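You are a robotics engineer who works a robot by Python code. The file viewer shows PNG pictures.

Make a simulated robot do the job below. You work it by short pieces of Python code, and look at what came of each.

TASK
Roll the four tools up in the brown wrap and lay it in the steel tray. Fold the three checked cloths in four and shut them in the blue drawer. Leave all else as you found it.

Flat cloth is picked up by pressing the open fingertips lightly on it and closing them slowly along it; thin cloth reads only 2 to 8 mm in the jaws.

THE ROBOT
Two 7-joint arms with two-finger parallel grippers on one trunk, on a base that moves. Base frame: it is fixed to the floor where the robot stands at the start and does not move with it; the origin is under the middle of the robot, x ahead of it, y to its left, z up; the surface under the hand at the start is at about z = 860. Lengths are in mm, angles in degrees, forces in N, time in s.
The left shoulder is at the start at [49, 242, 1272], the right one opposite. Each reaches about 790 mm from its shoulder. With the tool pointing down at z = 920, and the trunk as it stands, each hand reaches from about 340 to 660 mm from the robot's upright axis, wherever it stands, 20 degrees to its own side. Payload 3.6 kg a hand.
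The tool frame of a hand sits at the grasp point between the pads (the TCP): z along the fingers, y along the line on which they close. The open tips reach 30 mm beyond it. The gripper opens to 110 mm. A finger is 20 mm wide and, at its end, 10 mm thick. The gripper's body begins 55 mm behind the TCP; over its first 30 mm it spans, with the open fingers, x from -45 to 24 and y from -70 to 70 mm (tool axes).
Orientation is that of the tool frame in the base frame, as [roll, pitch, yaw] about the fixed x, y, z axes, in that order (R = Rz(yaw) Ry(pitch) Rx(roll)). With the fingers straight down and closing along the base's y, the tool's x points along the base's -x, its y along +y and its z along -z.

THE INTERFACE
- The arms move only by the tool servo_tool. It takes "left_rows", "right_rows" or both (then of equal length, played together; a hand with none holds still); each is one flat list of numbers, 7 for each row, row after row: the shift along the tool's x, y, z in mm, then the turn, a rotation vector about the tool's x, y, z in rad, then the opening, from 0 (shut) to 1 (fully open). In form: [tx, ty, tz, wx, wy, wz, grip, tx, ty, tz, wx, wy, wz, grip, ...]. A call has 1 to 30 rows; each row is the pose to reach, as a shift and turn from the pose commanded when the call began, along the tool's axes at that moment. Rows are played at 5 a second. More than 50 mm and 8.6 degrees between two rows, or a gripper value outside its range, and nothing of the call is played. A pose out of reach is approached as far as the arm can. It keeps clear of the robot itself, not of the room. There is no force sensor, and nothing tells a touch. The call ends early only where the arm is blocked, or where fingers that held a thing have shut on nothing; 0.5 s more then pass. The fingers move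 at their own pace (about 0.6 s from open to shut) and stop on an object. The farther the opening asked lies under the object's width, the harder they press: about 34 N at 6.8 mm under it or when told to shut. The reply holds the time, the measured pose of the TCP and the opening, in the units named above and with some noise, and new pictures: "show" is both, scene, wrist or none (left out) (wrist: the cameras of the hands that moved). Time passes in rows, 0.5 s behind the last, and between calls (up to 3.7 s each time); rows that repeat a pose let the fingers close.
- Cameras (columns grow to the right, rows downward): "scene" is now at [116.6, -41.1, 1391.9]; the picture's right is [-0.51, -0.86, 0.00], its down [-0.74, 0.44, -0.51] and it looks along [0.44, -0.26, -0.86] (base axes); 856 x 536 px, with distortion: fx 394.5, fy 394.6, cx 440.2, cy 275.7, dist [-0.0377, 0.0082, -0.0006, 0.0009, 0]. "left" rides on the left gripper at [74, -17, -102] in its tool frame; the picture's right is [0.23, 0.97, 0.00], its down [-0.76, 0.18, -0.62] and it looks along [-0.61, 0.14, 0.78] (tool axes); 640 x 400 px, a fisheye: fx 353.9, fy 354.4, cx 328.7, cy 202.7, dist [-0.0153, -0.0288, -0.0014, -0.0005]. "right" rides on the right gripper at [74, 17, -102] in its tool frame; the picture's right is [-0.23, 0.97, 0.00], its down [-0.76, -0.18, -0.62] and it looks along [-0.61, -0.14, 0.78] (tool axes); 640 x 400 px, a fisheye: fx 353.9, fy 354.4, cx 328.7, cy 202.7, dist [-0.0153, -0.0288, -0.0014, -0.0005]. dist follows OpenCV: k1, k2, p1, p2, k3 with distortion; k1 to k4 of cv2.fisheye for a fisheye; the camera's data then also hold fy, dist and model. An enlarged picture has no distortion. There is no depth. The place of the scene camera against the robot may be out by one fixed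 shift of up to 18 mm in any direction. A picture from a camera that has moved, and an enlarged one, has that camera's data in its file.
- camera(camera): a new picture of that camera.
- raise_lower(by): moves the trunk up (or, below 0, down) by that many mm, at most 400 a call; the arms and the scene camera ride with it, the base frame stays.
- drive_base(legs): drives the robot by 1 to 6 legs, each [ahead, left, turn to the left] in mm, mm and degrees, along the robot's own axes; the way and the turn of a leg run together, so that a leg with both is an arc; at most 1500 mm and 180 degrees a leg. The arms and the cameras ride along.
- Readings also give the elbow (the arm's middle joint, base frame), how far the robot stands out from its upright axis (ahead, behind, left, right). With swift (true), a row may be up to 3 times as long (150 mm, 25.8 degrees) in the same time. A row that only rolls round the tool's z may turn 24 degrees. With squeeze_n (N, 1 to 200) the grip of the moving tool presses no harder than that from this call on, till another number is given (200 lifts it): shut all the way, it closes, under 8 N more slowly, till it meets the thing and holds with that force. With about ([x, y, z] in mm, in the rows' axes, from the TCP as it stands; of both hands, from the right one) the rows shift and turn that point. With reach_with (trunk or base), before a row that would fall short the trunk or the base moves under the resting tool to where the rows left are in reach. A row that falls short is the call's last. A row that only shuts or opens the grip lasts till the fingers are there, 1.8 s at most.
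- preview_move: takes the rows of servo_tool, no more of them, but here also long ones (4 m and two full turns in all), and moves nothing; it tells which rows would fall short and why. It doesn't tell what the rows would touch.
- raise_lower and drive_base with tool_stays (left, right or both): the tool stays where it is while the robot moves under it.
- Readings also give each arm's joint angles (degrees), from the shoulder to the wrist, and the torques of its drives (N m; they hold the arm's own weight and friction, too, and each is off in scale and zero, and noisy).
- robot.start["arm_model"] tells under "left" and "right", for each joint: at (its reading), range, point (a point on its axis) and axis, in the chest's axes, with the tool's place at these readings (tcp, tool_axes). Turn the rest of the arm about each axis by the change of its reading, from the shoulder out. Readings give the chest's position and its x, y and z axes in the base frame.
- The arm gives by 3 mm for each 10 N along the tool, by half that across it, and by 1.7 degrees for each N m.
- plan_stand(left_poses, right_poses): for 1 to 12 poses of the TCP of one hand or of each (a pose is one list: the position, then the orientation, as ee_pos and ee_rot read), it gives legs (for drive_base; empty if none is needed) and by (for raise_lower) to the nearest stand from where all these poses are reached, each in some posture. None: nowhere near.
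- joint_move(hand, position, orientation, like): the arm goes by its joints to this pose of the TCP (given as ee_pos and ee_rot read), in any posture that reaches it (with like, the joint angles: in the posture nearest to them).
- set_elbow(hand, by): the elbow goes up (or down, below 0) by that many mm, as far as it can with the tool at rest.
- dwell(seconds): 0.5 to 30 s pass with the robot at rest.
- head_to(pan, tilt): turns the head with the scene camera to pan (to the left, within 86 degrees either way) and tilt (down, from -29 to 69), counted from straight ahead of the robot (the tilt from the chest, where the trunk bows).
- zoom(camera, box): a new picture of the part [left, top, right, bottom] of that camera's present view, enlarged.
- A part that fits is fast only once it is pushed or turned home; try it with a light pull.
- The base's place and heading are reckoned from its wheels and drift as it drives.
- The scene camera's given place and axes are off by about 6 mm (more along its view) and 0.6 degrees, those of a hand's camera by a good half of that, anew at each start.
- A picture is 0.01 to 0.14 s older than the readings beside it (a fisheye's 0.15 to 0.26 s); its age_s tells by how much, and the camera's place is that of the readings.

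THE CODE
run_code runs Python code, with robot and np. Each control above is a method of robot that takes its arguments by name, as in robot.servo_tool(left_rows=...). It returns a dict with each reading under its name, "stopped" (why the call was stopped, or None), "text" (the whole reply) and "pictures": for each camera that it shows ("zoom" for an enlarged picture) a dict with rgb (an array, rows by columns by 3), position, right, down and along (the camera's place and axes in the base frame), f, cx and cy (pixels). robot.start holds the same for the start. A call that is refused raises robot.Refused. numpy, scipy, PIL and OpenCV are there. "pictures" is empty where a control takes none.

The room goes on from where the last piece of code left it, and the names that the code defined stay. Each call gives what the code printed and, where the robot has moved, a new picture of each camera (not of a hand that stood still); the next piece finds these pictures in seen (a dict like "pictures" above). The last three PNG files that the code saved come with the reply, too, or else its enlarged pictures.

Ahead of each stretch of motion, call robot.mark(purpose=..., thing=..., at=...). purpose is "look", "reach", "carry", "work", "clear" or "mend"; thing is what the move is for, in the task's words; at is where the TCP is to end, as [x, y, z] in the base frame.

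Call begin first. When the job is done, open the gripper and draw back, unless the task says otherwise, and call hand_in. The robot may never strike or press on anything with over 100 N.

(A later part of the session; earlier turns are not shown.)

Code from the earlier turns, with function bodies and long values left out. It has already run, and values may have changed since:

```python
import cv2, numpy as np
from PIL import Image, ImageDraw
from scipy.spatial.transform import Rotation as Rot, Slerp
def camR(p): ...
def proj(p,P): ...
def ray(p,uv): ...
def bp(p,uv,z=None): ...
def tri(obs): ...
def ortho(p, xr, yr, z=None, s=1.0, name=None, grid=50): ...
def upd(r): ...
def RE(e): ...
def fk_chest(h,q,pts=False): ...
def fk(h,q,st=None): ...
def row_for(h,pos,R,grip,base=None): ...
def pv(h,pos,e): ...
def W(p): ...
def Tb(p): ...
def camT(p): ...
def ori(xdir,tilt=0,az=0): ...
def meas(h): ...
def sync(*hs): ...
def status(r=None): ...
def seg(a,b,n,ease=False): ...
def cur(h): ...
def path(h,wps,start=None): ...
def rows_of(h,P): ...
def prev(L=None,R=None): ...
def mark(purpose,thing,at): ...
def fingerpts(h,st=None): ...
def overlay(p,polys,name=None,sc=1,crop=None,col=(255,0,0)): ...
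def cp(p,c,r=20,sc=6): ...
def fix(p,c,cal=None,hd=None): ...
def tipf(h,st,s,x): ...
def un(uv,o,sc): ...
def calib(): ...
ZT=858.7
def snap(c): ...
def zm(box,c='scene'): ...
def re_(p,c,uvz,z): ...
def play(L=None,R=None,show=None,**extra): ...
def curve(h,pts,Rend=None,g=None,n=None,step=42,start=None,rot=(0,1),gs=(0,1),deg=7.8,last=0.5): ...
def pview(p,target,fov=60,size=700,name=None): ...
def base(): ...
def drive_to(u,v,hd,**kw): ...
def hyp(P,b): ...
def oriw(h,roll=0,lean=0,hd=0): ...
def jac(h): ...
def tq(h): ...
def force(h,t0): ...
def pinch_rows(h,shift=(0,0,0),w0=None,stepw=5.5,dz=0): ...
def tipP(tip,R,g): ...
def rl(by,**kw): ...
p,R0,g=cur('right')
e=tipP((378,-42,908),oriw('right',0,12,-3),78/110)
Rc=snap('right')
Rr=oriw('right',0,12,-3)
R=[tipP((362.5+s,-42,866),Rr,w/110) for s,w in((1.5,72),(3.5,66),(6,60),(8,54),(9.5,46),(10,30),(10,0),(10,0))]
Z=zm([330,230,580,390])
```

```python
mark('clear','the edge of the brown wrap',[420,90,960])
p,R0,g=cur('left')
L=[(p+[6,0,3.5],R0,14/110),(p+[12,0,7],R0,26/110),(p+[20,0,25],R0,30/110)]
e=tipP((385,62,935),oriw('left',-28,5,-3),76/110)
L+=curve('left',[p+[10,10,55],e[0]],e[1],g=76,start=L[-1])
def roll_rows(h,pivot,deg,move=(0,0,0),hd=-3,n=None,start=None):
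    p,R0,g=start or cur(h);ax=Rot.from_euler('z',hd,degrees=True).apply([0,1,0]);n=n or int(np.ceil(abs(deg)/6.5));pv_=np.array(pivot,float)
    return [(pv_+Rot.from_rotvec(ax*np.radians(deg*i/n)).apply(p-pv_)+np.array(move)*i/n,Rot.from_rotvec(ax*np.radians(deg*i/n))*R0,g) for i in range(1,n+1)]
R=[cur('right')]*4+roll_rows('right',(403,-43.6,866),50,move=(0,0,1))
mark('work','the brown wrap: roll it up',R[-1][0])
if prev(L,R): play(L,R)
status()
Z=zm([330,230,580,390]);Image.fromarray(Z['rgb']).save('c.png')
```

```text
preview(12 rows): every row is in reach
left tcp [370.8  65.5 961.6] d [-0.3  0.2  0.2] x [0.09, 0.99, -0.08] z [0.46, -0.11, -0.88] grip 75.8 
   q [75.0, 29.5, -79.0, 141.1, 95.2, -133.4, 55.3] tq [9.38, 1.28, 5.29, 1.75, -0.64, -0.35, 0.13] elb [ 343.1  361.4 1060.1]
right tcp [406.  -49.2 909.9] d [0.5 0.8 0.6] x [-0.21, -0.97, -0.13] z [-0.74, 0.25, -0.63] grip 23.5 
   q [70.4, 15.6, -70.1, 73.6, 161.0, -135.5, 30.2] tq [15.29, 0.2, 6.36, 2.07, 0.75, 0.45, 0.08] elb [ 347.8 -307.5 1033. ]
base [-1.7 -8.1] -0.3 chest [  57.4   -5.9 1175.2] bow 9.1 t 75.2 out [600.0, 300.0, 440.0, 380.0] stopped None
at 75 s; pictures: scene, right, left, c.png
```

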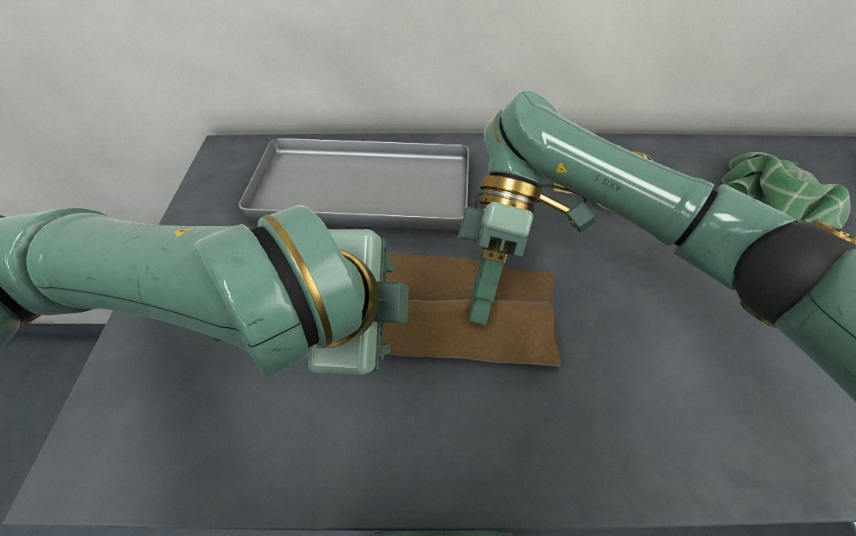

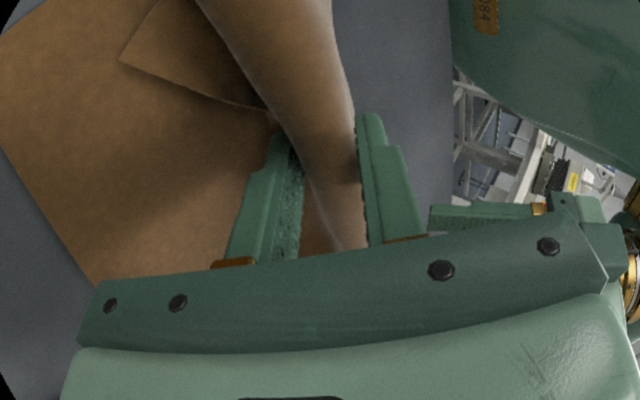

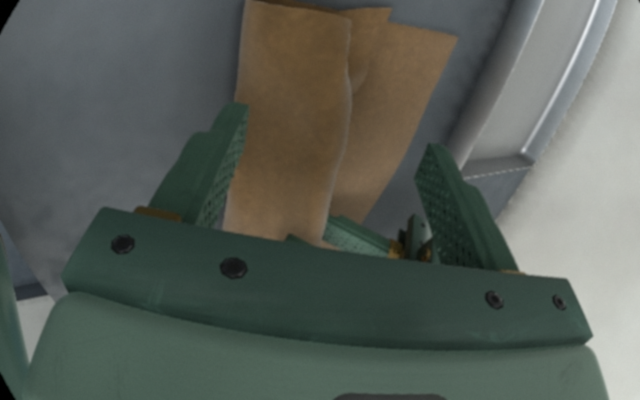

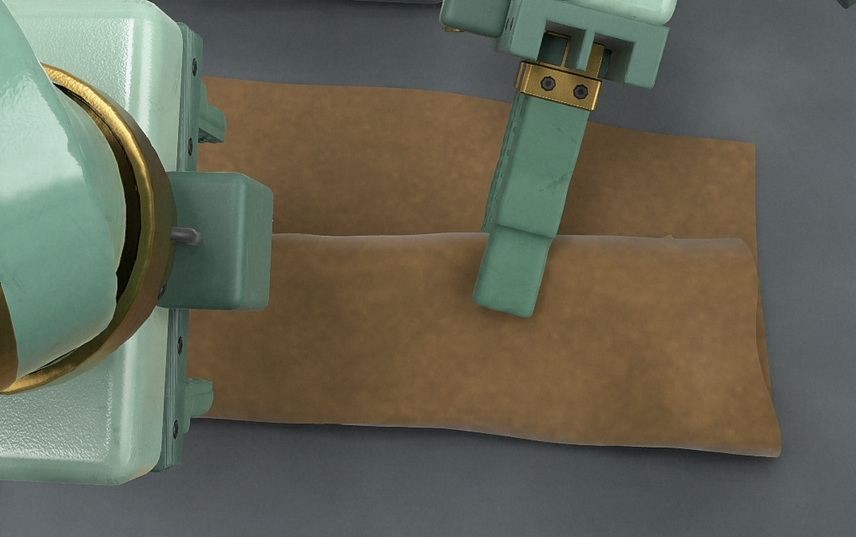

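```python
Rc=snap('right');Lc=snap('left')
a=cv2.resize(Rc['rgb'][0:280,80:440],None,fx=2.2,fy=2.2,interpolation=cv2.INTER_CUBIC);b=cv2.resize(Lc['rgb'][0:280,180:480],None,fx=2.2,fy=2.2,interpolation=cv2.INTER_CUBIC)
Image.fromarray(np.hstack([b,a])).save('a.png')
ortho(Rc,(310,530),(-170,40),z=ZT+4,s=3,grid=20,name='b.png')
ortho(Lc,(310,530),(-40,140),z=ZT+4,s=3,grid=20,name='c.png')
print(bp(Z,[[778,457],[480,440],[200,418]],ZT+10));print(bp(Z,[[740,240],[600,237],[400,235],[280,235]],ZT+38))
```

```text
[[ 335.2 -140.4  868.7]
 [ 343.1  -36.5  868.7]
 [ 352.9   62.6  868.7]]
[[ 406.9 -133.1  896.7]
 [ 408.9  -82.3  896.7]
 [ 410.9   -9.6  896.7]
 [ 411.5   34.1  896.7]]
at 75 s; pictures: a.png, b.png, c.png
```

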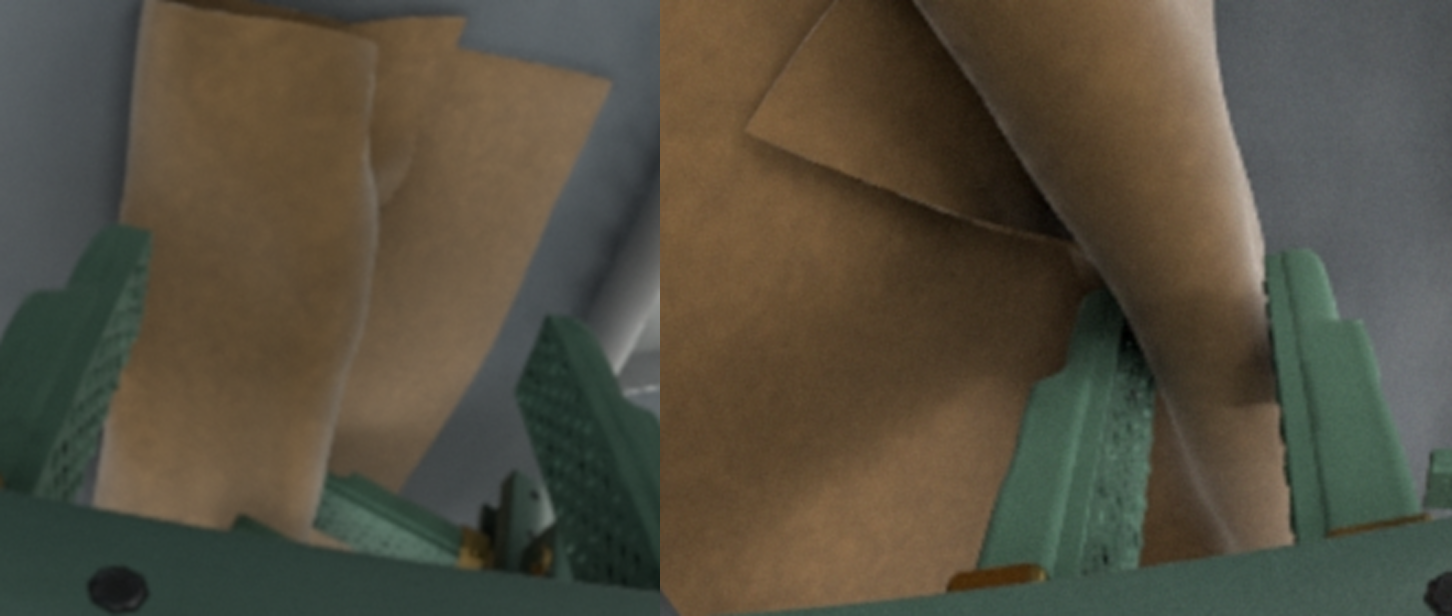

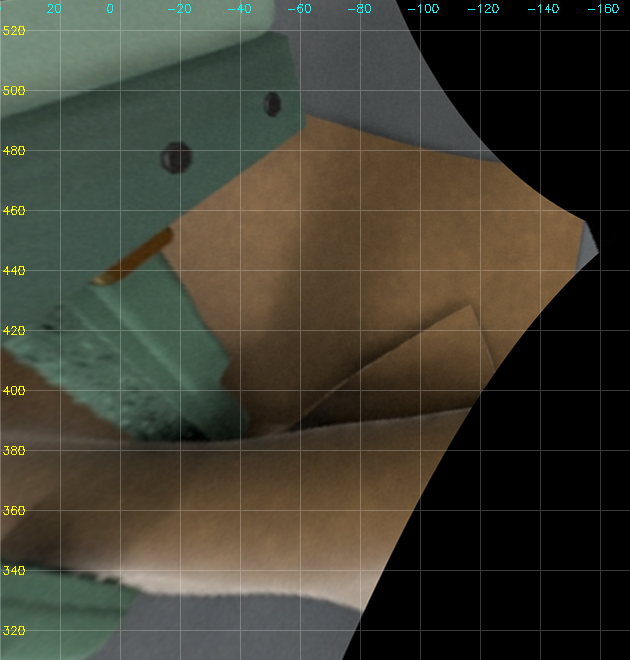

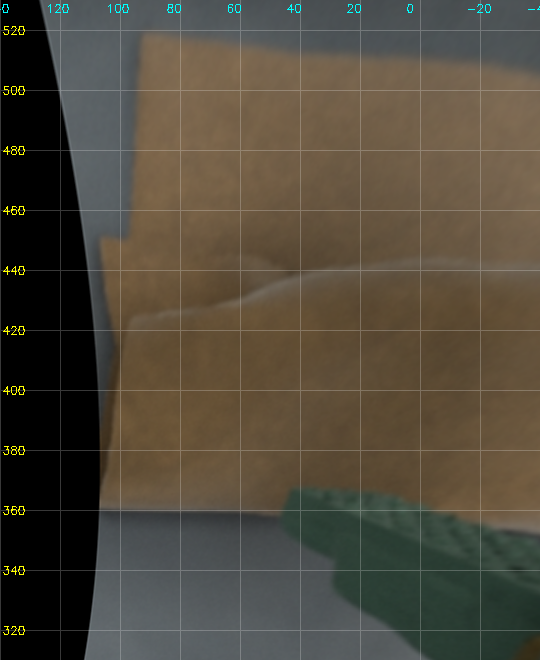

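```python
mark('look','the open end of the brown wrap, to see how the tools lie',[395,150,915])
L=curve('left',[[385,140,955],[392,152,915]],oriw('left',0,45,-3),g=100)
if prev(L=L): play(L=L)
status()
Lc=snap('left');pview(Lc,[390,80,880],35,800,'a.png');
```

```text
preview(7 rows): every row is in reach
left tcp [391.7 151.7 915.3] d [-0.3 -0.3  0.3] x [0.04, 0.71, -0.71] z [-0.04, -0.71, -0.71] grip 99.8 
   q [38.2, 57.0, -40.8, 121.4, 116.6, -78.7, -26.2] tq [8.08, 7.59, 5.48, 3.22, 0.12, 0.32, 0.27] elb [ 190.8  485.9 1019.9]
right tcp [405.4 -49.5 909.4] d [-0.1  0.5  0.1] x [-0.21, -0.97, -0.13] z [-0.74, 0.25, -0.63] grip 23.5 
   q [70.4, 15.7, -70.0, 73.9, 160.9, -135.3, 30.3] tq [15.64, -0.91, 6.17, 2.07, 0.75, 0.44, 0.07] elb [ 347.6 -308.3 1032.1]
base [-1.7 -8.1] -0.3 chest [  57.4   -5.9 1174.4] bow 9.2 t 77.2 out [600.0, 300.0, 570.0, 380.0] stopped None
at 77 s; pictures: scene, left, a.png
```

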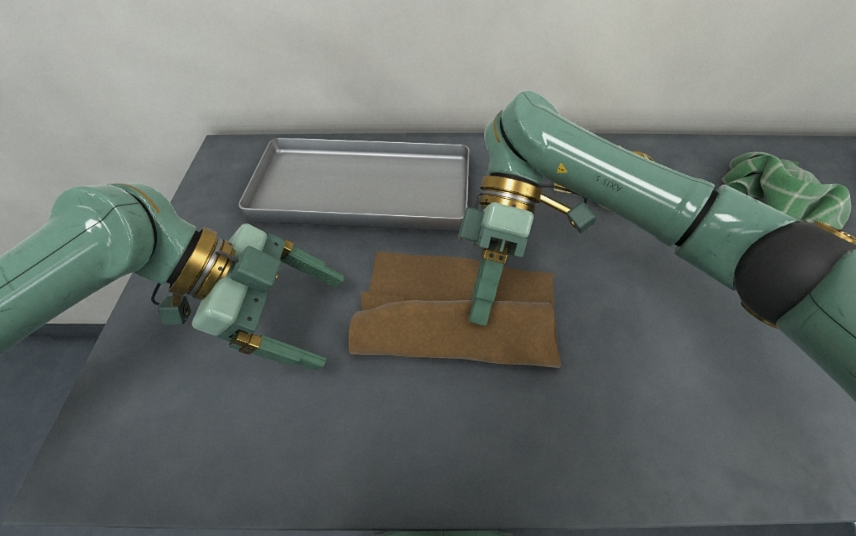

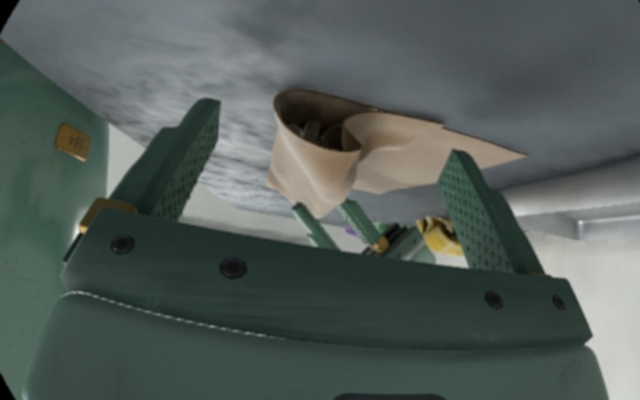

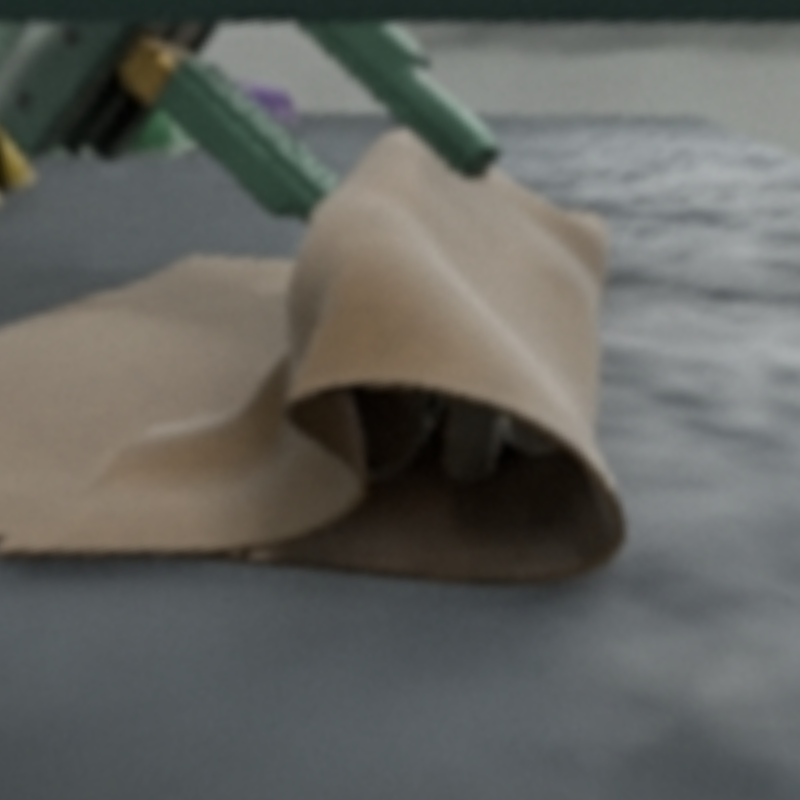

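```python
def endview(name='a.png',tgt=(390,80,880),fov=30,n=4,cam='left',gam=.55,vpl=None):
    ims=[snap(cam) for _ in range(n)];p=dict(ims[0]);p['rgb']=np.mean([i['rgb'] for i in ims],0).astype(np.float32)
    p['rgb']=(255*(p['rgb']/255)**gam).clip(0,255).astype(np.uint8)
    q=pview(p,tgt,fov,800)
    if vpl is not None:
        g=[np.array([[u,vpl,z] for z in(859,915)]) for u in range(int(tgt[0]//20*20)-60,int(tgt[0]//20*20)+81,20)]+[np.array([[u,vpl,z] for u in(tgt[0]-70,tgt[0]+80)]) for z in(859,880,900)]
        im=overlay(q,g,col=(255,255,0));im=cv2.addWeighted(im,.3,q['rgb'],.7,0)
        for u in range(int(tgt[0]//20*20)-60,int(tgt[0]//20*20)+81,20): cv2.putText(im,str(u),tuple(proj(q,[u,vpl,917])[0].astype(int)-[15,0]),0,.5,(255,0,0),1)
        Image.fromarray(im).save(name)
    else: Image.fromarray(q['rgb']).save(name)
    return q
q=endview(vpl=62)
z=zm([260,70,400,230],'left');im=(255*(z['rgb']/255)**.55).astype(np.uint8);Image.fromarray(im[::-1,::-1]).save('b.png')
```

```text
at 77 s; pictures: a.png, b.png
```

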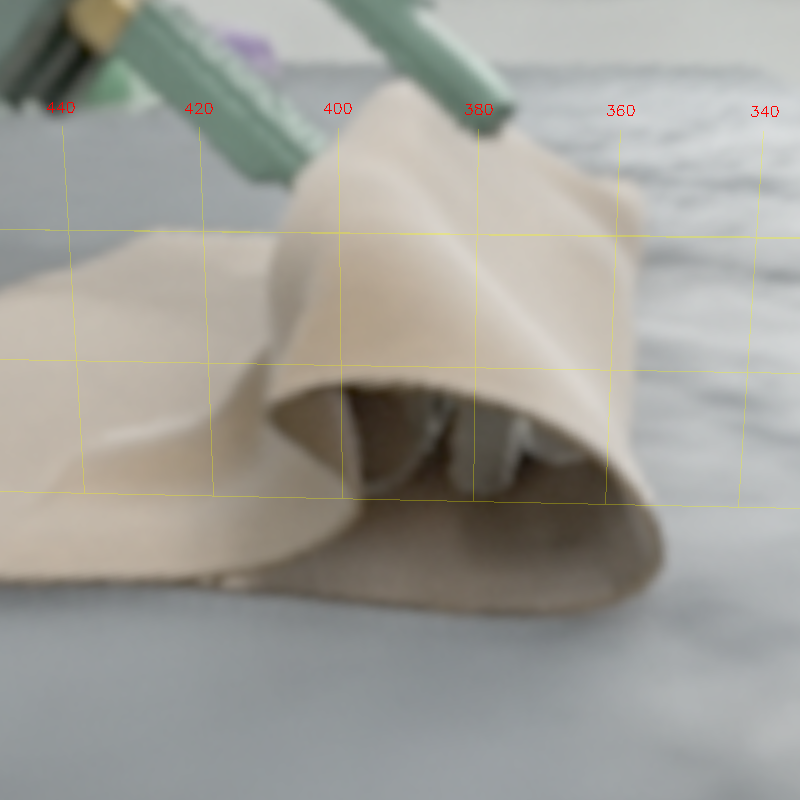

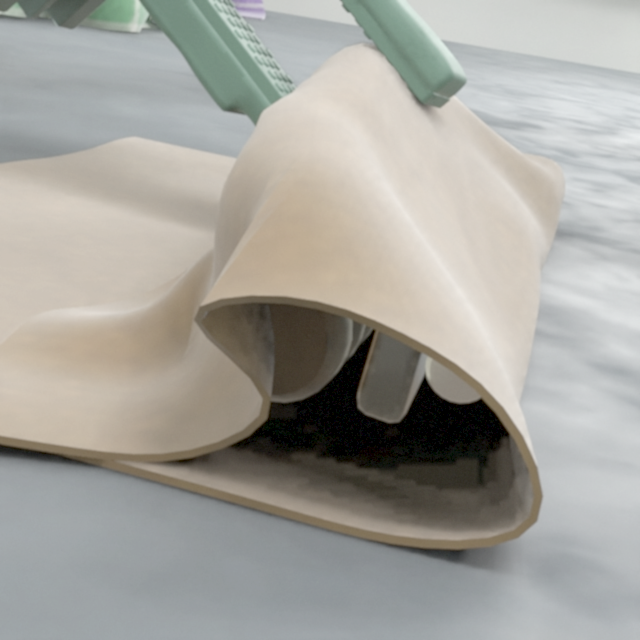

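```python
def ev(name='b.png',box=[250,60,420,240],cam='left',gam=.6):
    z=zm(box,cam);im=(255*(z['rgb']/255)**gam).astype(np.uint8);Image.fromarray(im[::-1,::-1]).save(name);return z
p,R0,g=cur('right')
mark('work','the brown wrap: tuck the edge under and roll',p+[-14,0,28])
R=[(p+d,R0,g) for d in(np.array([-3,0,7]),np.array([-6,0,14]),np.array([-10,0,21]),np.array([-14,0,28]))]
if prev(R=R): play(R=R)
status();ev();q=endview(vpl=62,fov=36,tgt=(390,80,890))
```

```text
preview(4 rows): every row is in reach
left tcp [392.  151.9 914.9] d [-0.  -0.1 -0.1] x [0.04, 0.71, -0.71] z [-0.04, -0.7, -0.71] grip 99.8 
   q [38.3, 57.0, -40.9, 121.3, 116.4, -78.8, -26.1] tq [8.01, 6.48, 6.23, 2.62, 0.02, 0.43, 0.23] elb [ 190.8  485.9 1019.9]
right tcp [391.4 -49.3 937.1] d [-0.2  0.7 -0.2] x [-0.21, -0.97, -0.13] z [-0.74, 0.25, -0.63] grip 23.5 
   q [72.4, 18.3, -70.6, 80.9, 163.2, -132.8, 33.8] tq [15.88, 0.15, 6.68, 1.24, 0.98, 0.33, 0.01] elb [ 350.2 -322.5 1043. ]
base [-1.7 -8.1] -0.3 chest [  57.5   -5.8 1174.4] bow 9.2 t 78.2 out [580.0, 300.0, 570.0, 390.0] stopped None
at 79 s; pictures: scene, right, b.png, a.png
```

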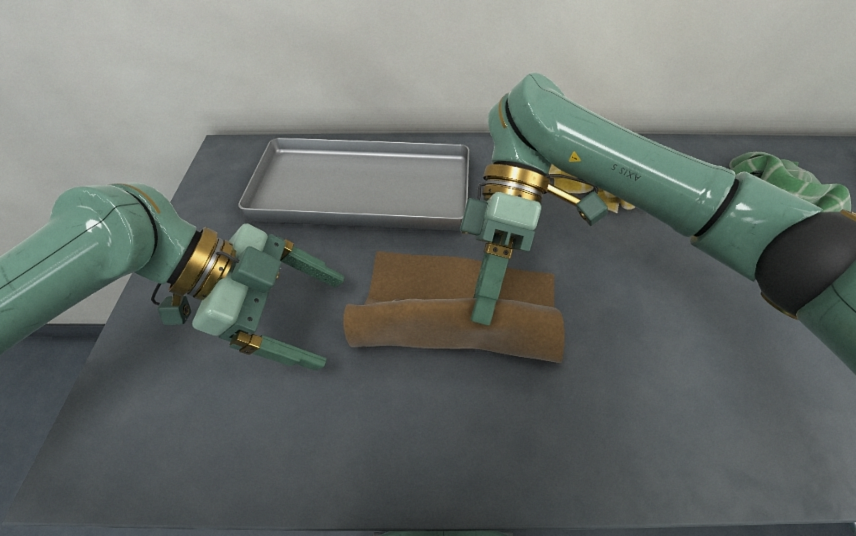

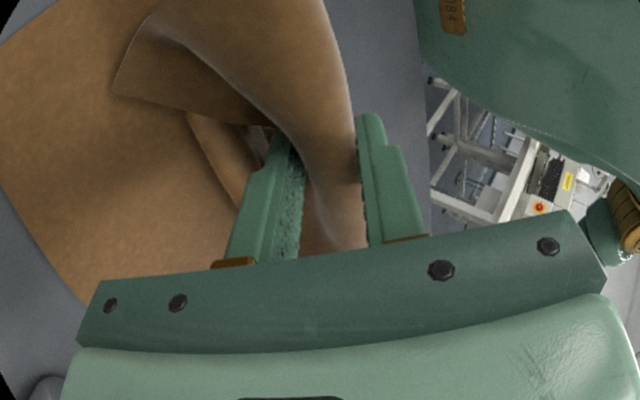

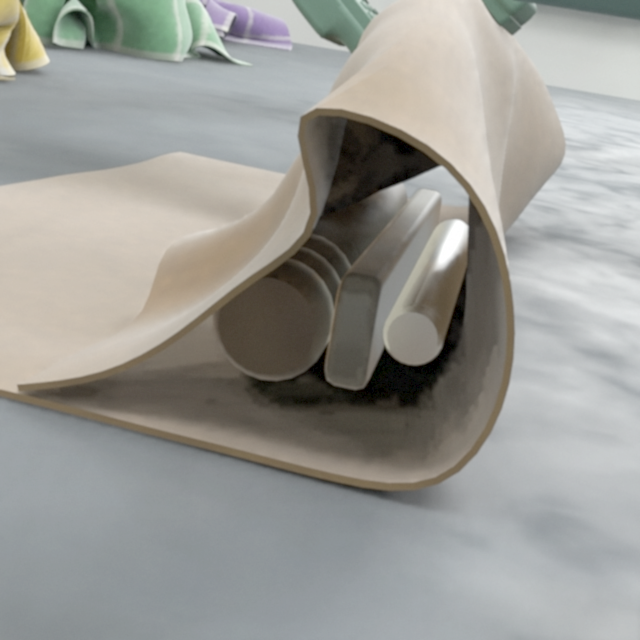

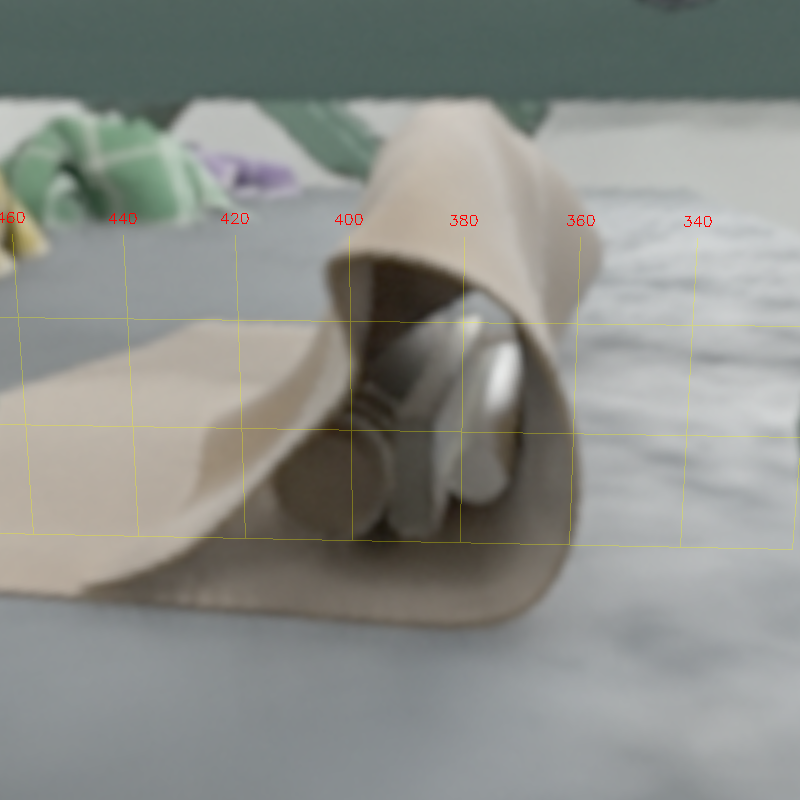

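```python
def heldP(c,roll,lean=12,g=0,d=19,h='right',hd=-3):
    R=oriw(h,roll,lean,hd);return (np.array(c,float)-R.apply([0,0,d]),R,g)
p,R0,g=cur('right');c0=p+R0.apply([0,0,19]);print(c0)
cs=np.array([c0,[381,c0[1],925],[386,c0[1],923],[390,c0[1],919],[391,c0[1],912]]);ts=[0,.25,.5,.75,1]
R=[heldP([np.interp(t,ts,cs[:,k]) for k in range(3)],50-58*t) for t in np.linspace(0,1,9)[1:]]
mark('mend','the brown wrap: lay the flap back over the tools',R[-1][0])
if prev(R=R): play(R=R)
status();ev();q=endview(vpl=62,fov=36,tgt=(390,80,890))
```

```text
[377.5 -45.3 925.3]
preview(8 rows): every row is in reach
left tcp [392.2 151.9 914.5] d [ 0.2 -0.1 -0.5] x [0.04, 0.71, -0.71] z [-0.04, -0.7, -0.71] grip 99.8 
   q [38.2, 56.9, -40.9, 121.3, 116.4, -78.8, -26.2] tq [7.95, 6.69, 5.92, 2.61, 0.17, 0.33, 0.2] elb [ 190.8  485.9 1019.9]
right tcp [388.5 -48.4 930.3] d [ 0.3  0.7 -0.1] x [-0.02, -0.98, -0.2] z [0.15, 0.2, -0.97] grip 22.5 
   q [61.1, 23.0, -62.7, 124.3, 104.0, -130.9, 43.1] tq [11.97, 0.28, 6.69, 2.21, -0.12, 0.06, 0.03] elb [ 315.  -347.5  999. ]
base [-1.7 -8.1] -0.3 chest [  57.6   -5.6 1174.8] bow 9.2 t 80.7 out [460.0, 300.0, 570.0, 410.0] stopped None
at 81 s; pictures: scene, right, b.png, a.png
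```

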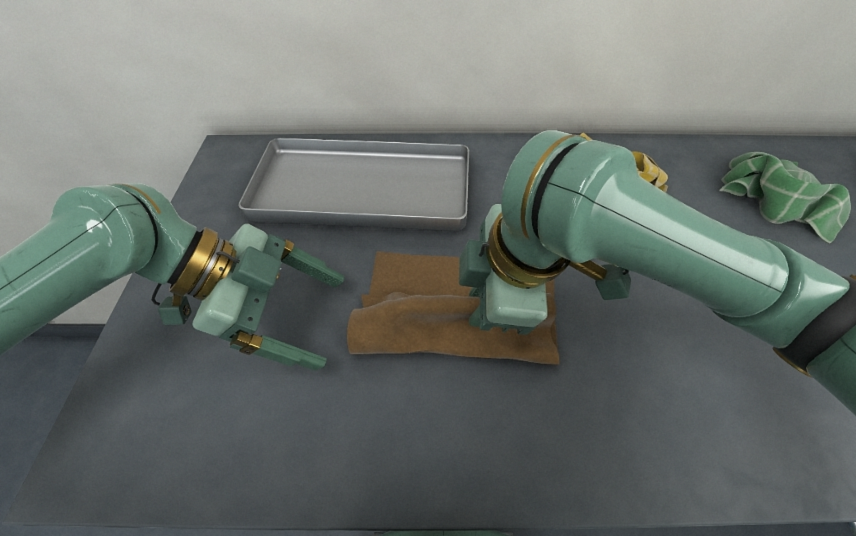

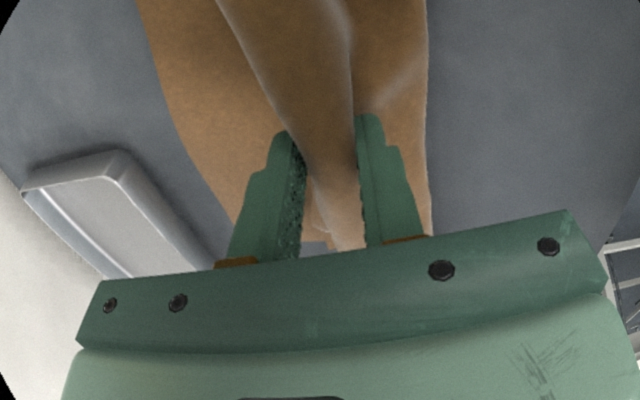

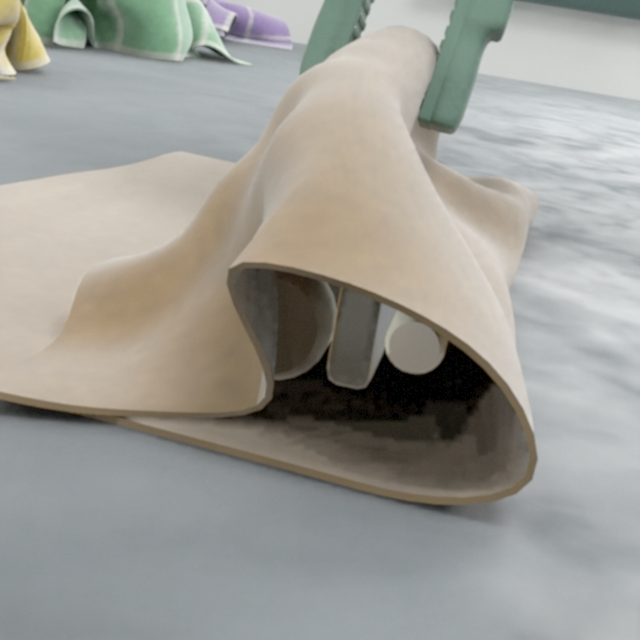

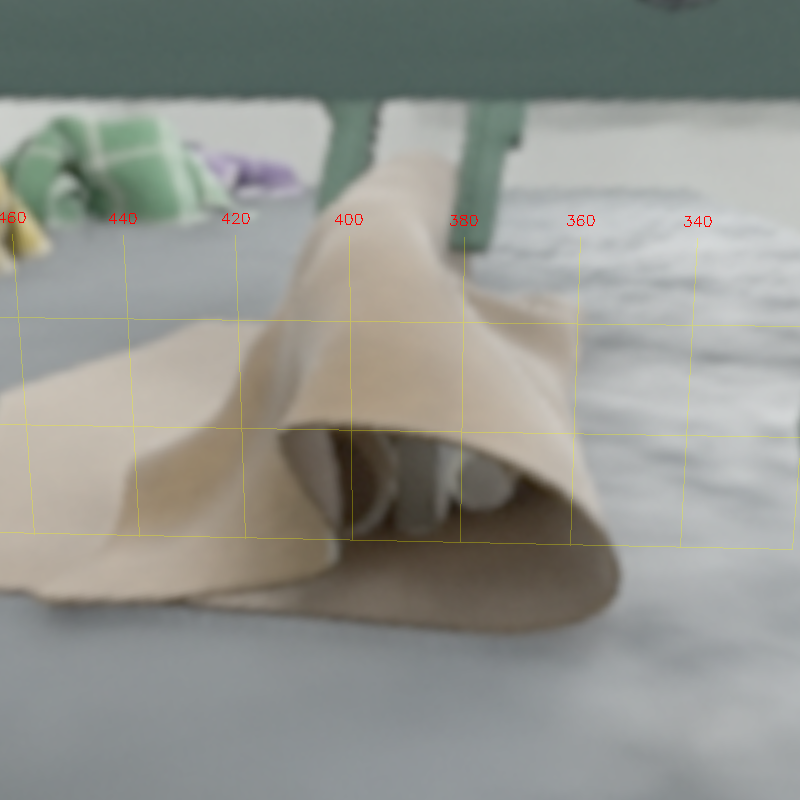

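```python
v0=c0[1]
R=[heldP(c,r) for c,r in(((387,v0,905),-8),((378,v0,900),-7),((368,v0,898),-5),((358,v0,897),-3),((349,v0,895),0),((342,v0,893),0))]
mark('mend','the brown wrap: lay the flap back over the tools',R[-1][0])
if prev(R=R): play(R=R)
status();ev(box=[230,50,420,230]);q=endview(vpl=62,fov=36,tgt=(380,80,890))
```

```text
preview(6 rows): every row is in reach
left tcp [392.  151.9 914.7] d [-0.  -0.1 -0.3] x [0.04, 0.71, -0.71] z [-0.04, -0.7, -0.71] grip 99.8 
   q [38.2, 56.9, -40.9, 121.3, 116.4, -78.8, -26.2] tq [7.31, 6.42, 5.51, 2.83, 0.11, 0.34, 0.23] elb [ 190.8  485.9 1019.9]
right tcp [341.7 -48.8 911.4] d [-0.1  0.4 -0.2] x [-0.05, -0.98, -0.21] z [0.01, 0.21, -0.98] grip 22.5 
   q [58.6, 24.4, -65.3, 127.4, 108.4, -128.9, 47.5] tq [11.78, -0.51, 5.7, 1.59, 0.09, 0.08, 0.02] elb [ 304.8 -354.4  990. ]
base [-1.7 -8.1] -0.3 chest [  57.4   -5.6 1175. ] bow 9.1 t 82.6 out [460.0, 300.0, 570.0, 420.0] stopped None
at 83 s; pictures: scene, right, b.png, a.png
```

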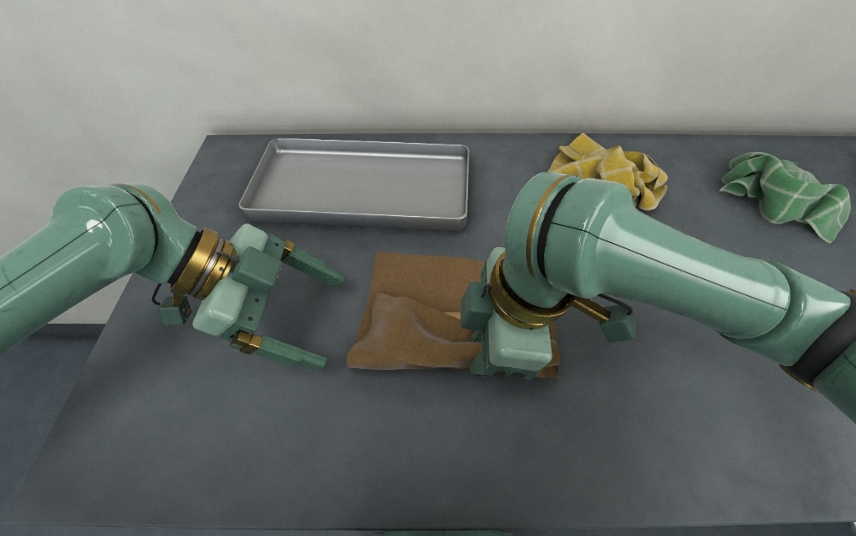

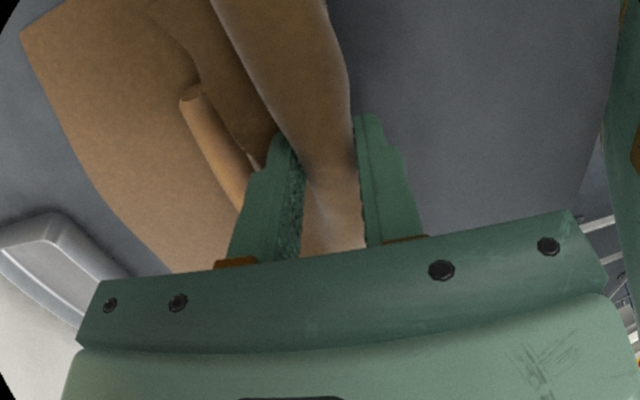

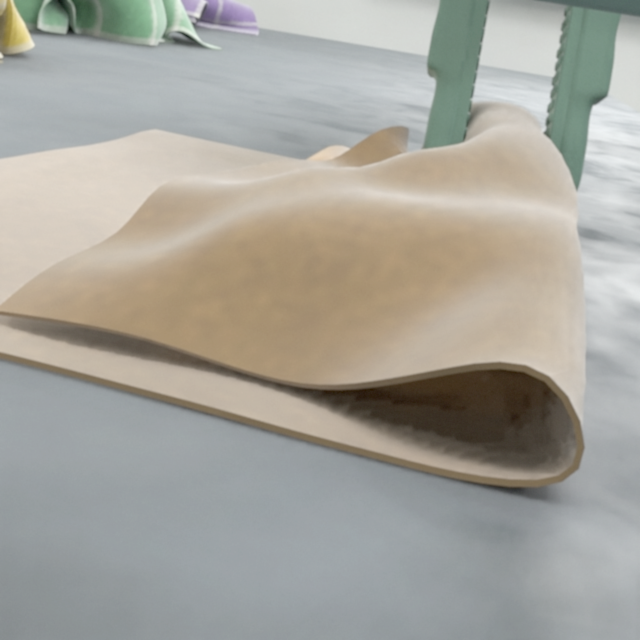

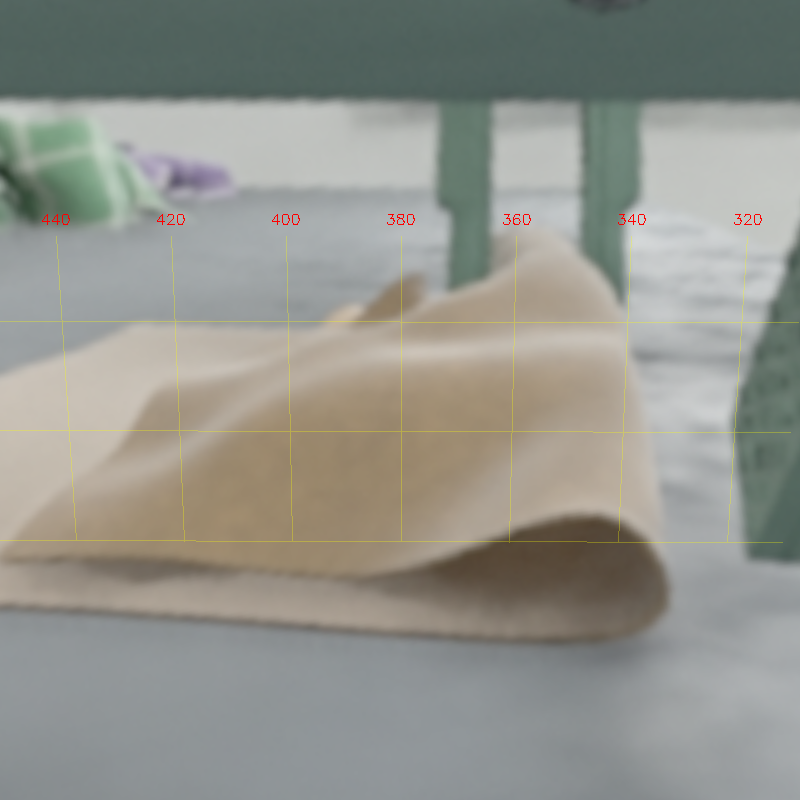

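```python
Z=zm([330,235,580,395]);ortho(Z,(300,530),(-160,130),z=ZT+15,s=3,grid=20,name='a.png')
z=ev('b.png',[120,0,380,260],'right',.8)
Rc=snap('right');ortho(Rc,(300,500),(-170,20),z=ZT+15,s=3.5,grid=20,name='c.png')
```

```text
at 83 s; pictures: a.png, b.png, c.png
```

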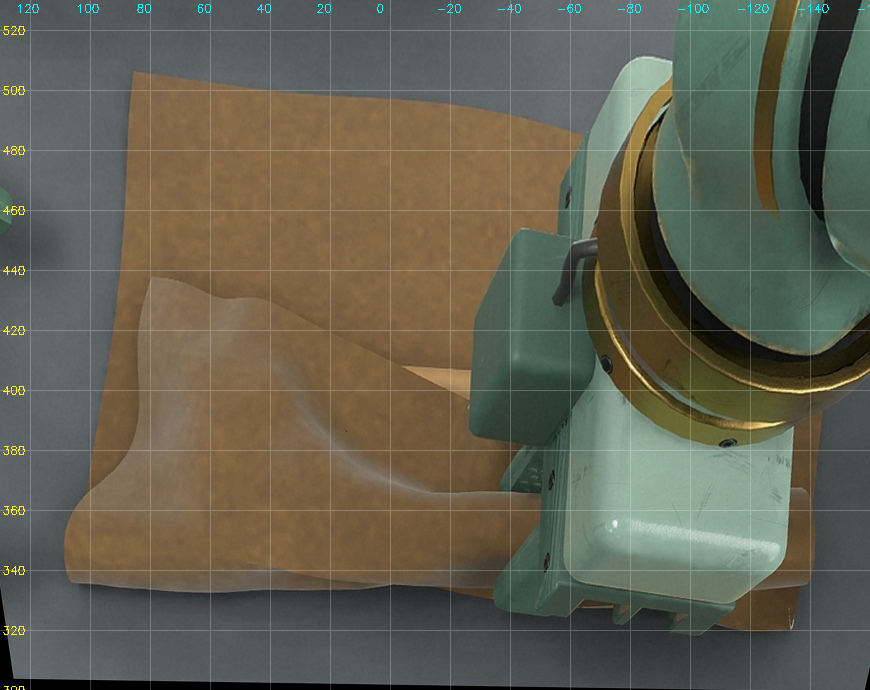

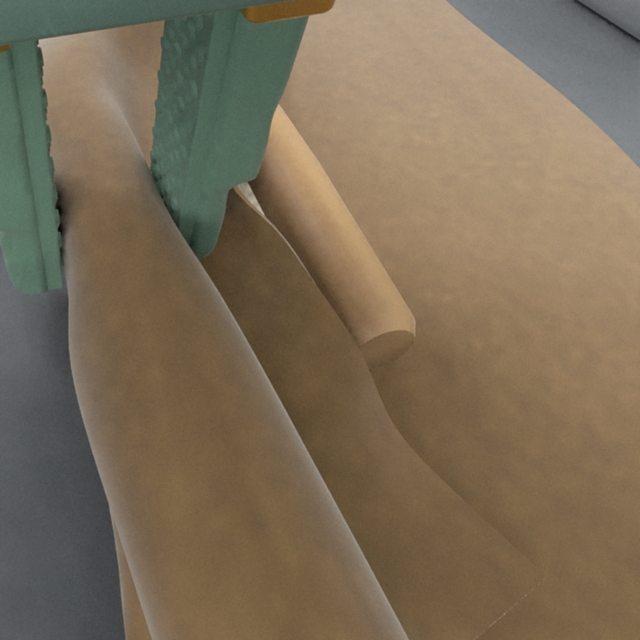

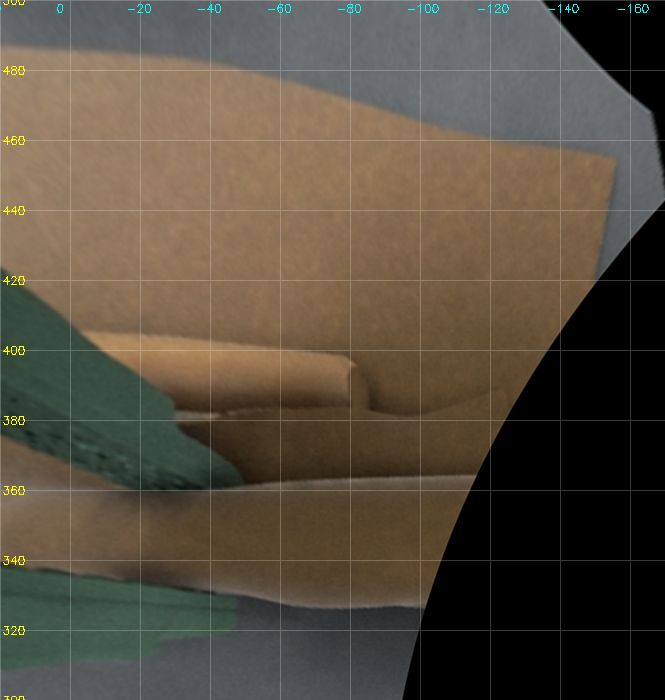

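```python
R=[heldP((345,v0,889),3)]
play(R=R)
R=[heldP((346,v0,889),3,g=27/110),heldP((347,v0,889),3,g=33/110),heldP((349,v0,897),3,g=37/110)]
mark('clear','the brown wrap',[470,-90,940])
e=tipP((448,-92,900),oriw('right',0,0,-7),36/110)
R+=curve('right',[[355,-55,950],[440,-90,950],e[0]],e[1],g=36,start=R[-1])
if prev(R=R): play(R=R)
status();ev(box=[230,50,420,230])
Z=zm([330,235,580,395]);ortho(Z,(300,530),(-160,130),z=ZT+10,s=3,grid=20,name='a.png')
Rc=snap('right');ortho(Rc,(300,520),(-170,20),z=ZT+2,s=3.2,grid=20,name='c.png')
```

```text
preview(7 rows): every row is in reach
left tcp [391.9 151.8 914.8] d [-0.1 -0.2 -0.2] x [0.04, 0.71, -0.71] z [-0.04, -0.7, -0.71] grip 99.8 
   q [38.2, 56.9, -40.9, 121.2, 116.4, -78.8, -26.2] tq [7.77, 6.96, 5.9, 2.94, 0.1, 0.39, 0.17] elb [ 190.8  485.9 1019.9]
right tcp [448.1 -91.4 930.7] d [0.1 0.6 0.7] x [-0.12, -0.99, 0.01] z [0.0, -0.01, -1.0] grip 37.5 
   q [72.0, 23.5, -66.8, 106.0, 119.8, -136.6, 42.1] tq [14.82, -0.53, 6.87, 1.0, 0.06, -0.03, 0.06] elb [ 342.  -350.4 1047. ]
base [-1.7 -8.1] -0.3 chest [  57.3   -5.7 1175.1] bow 9.1 t 85.8 out [510.0, 300.0, 570.0, 410.0] stopped None
at 86 s; pictures: scene, right, b.png, a.png, c.png
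```

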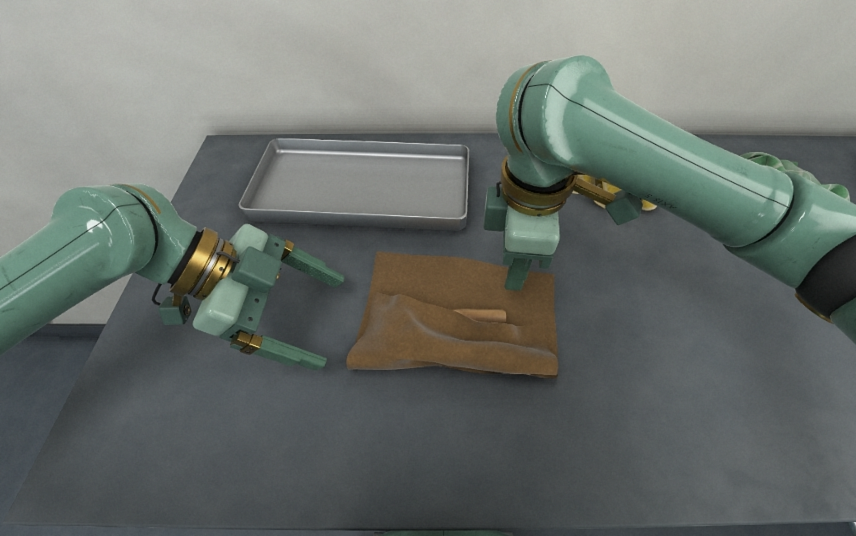

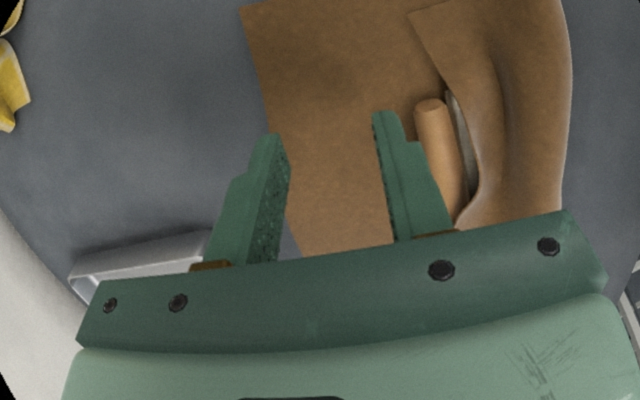

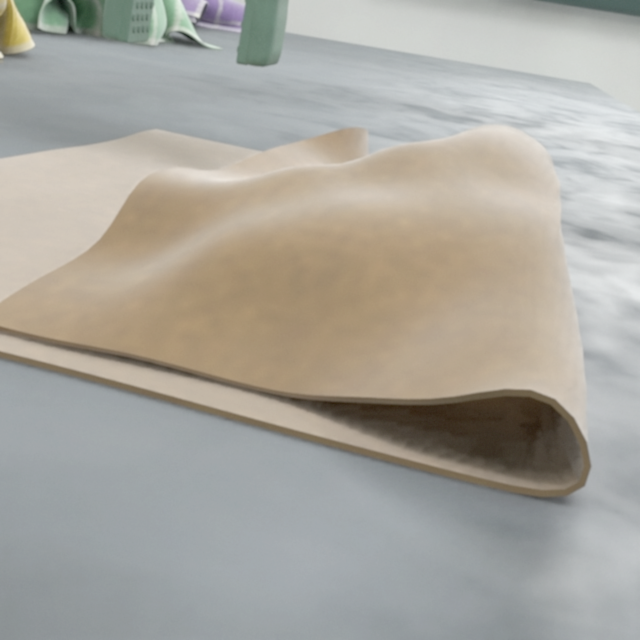

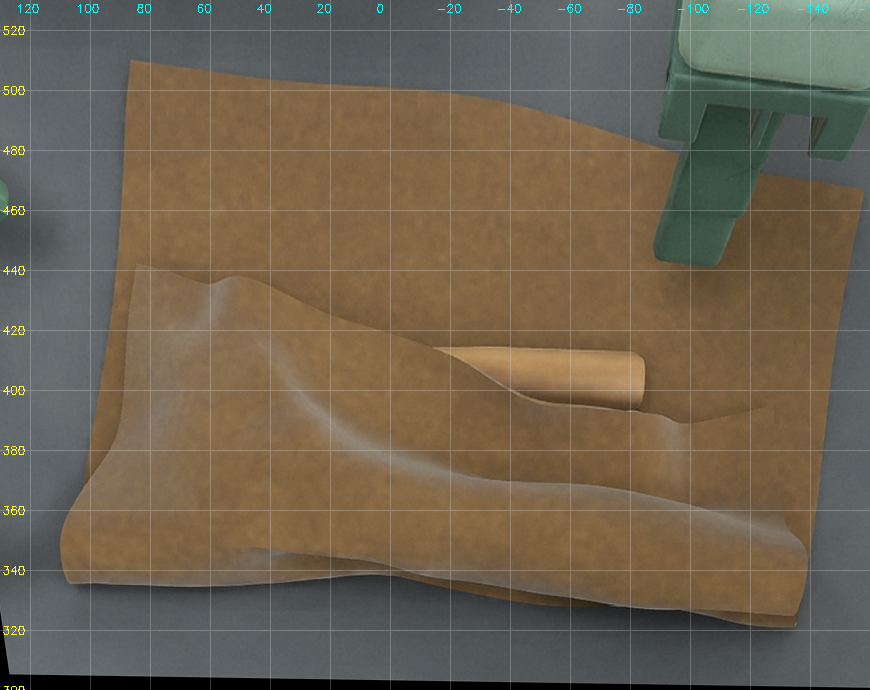

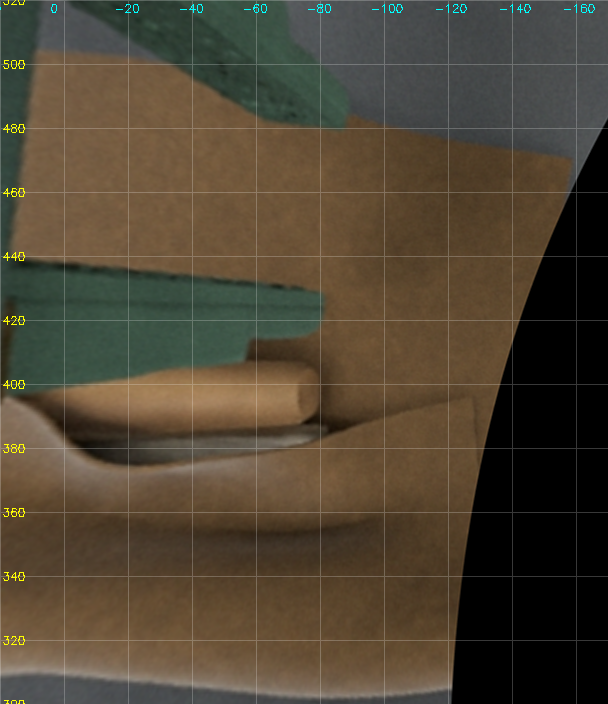

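```python
mark('reach','the far edge of the brown wrap',[459,-92,892])
L=curve('left',[[440,130,955],[489,44,945],[489,44,905]],oriw('left',0,0,-8),g=33,rot=(0,.75))
R=path('right',[([459,-92,905],oriw('right',0,0,-9),33,-4)])
R=[cur('right')]*(len(L)-len(R))+R
if prev(L,R): play(L,R)
status()
Rc=snap('right');Lc=snap('left')
ortho(Lc,(380,540),(-20,120),z=ZT+2,s=3.5,grid=20,name='a.png');ortho(Rc,(380,540),(-170,-30),z=ZT+2,s=3.5,grid=20,name='b.png');
```

```text
preview(8 rows): every row is in reach
left tcp [489.1  44.6 905.2] d [0.1 0.6 0.2] x [0.14, 0.99, 0.0] z [0.0, -0.0, -1.0] grip 39.8 
   q [77.8, 18.6, -75.7, 92.2, 111.1, -120.5, 13.4] tq [13.79, -0.07, 6.17, 2.16, -0.34, -0.25, 0.24] elb [ 365.6  305.1 1067.9]
right tcp [459.7 -91.7 906.1] d [0.7 0.3 1.1] x [-0.15, -0.99, 0.0] z [-0.0, -0.0, -1.0] grip 34.5 
   q [68.2, 22.3, -65.3, 102.2, 114.0, -134.9, 38.3] tq [14.24, 0.42, 6.71, 2.35, -0.04, 0.02, 0.03] elb [ 335.3 -344.5 1029.1]
base [-1.7 -8.1] -0.3 chest [  57.4   -5.6 1174.9] bow 9.2 t 87.9 out [550.0, 300.0, 380.0, 410.0] stopped None
at 88 s; pictures: scene, right, left, a.png, b.png
```

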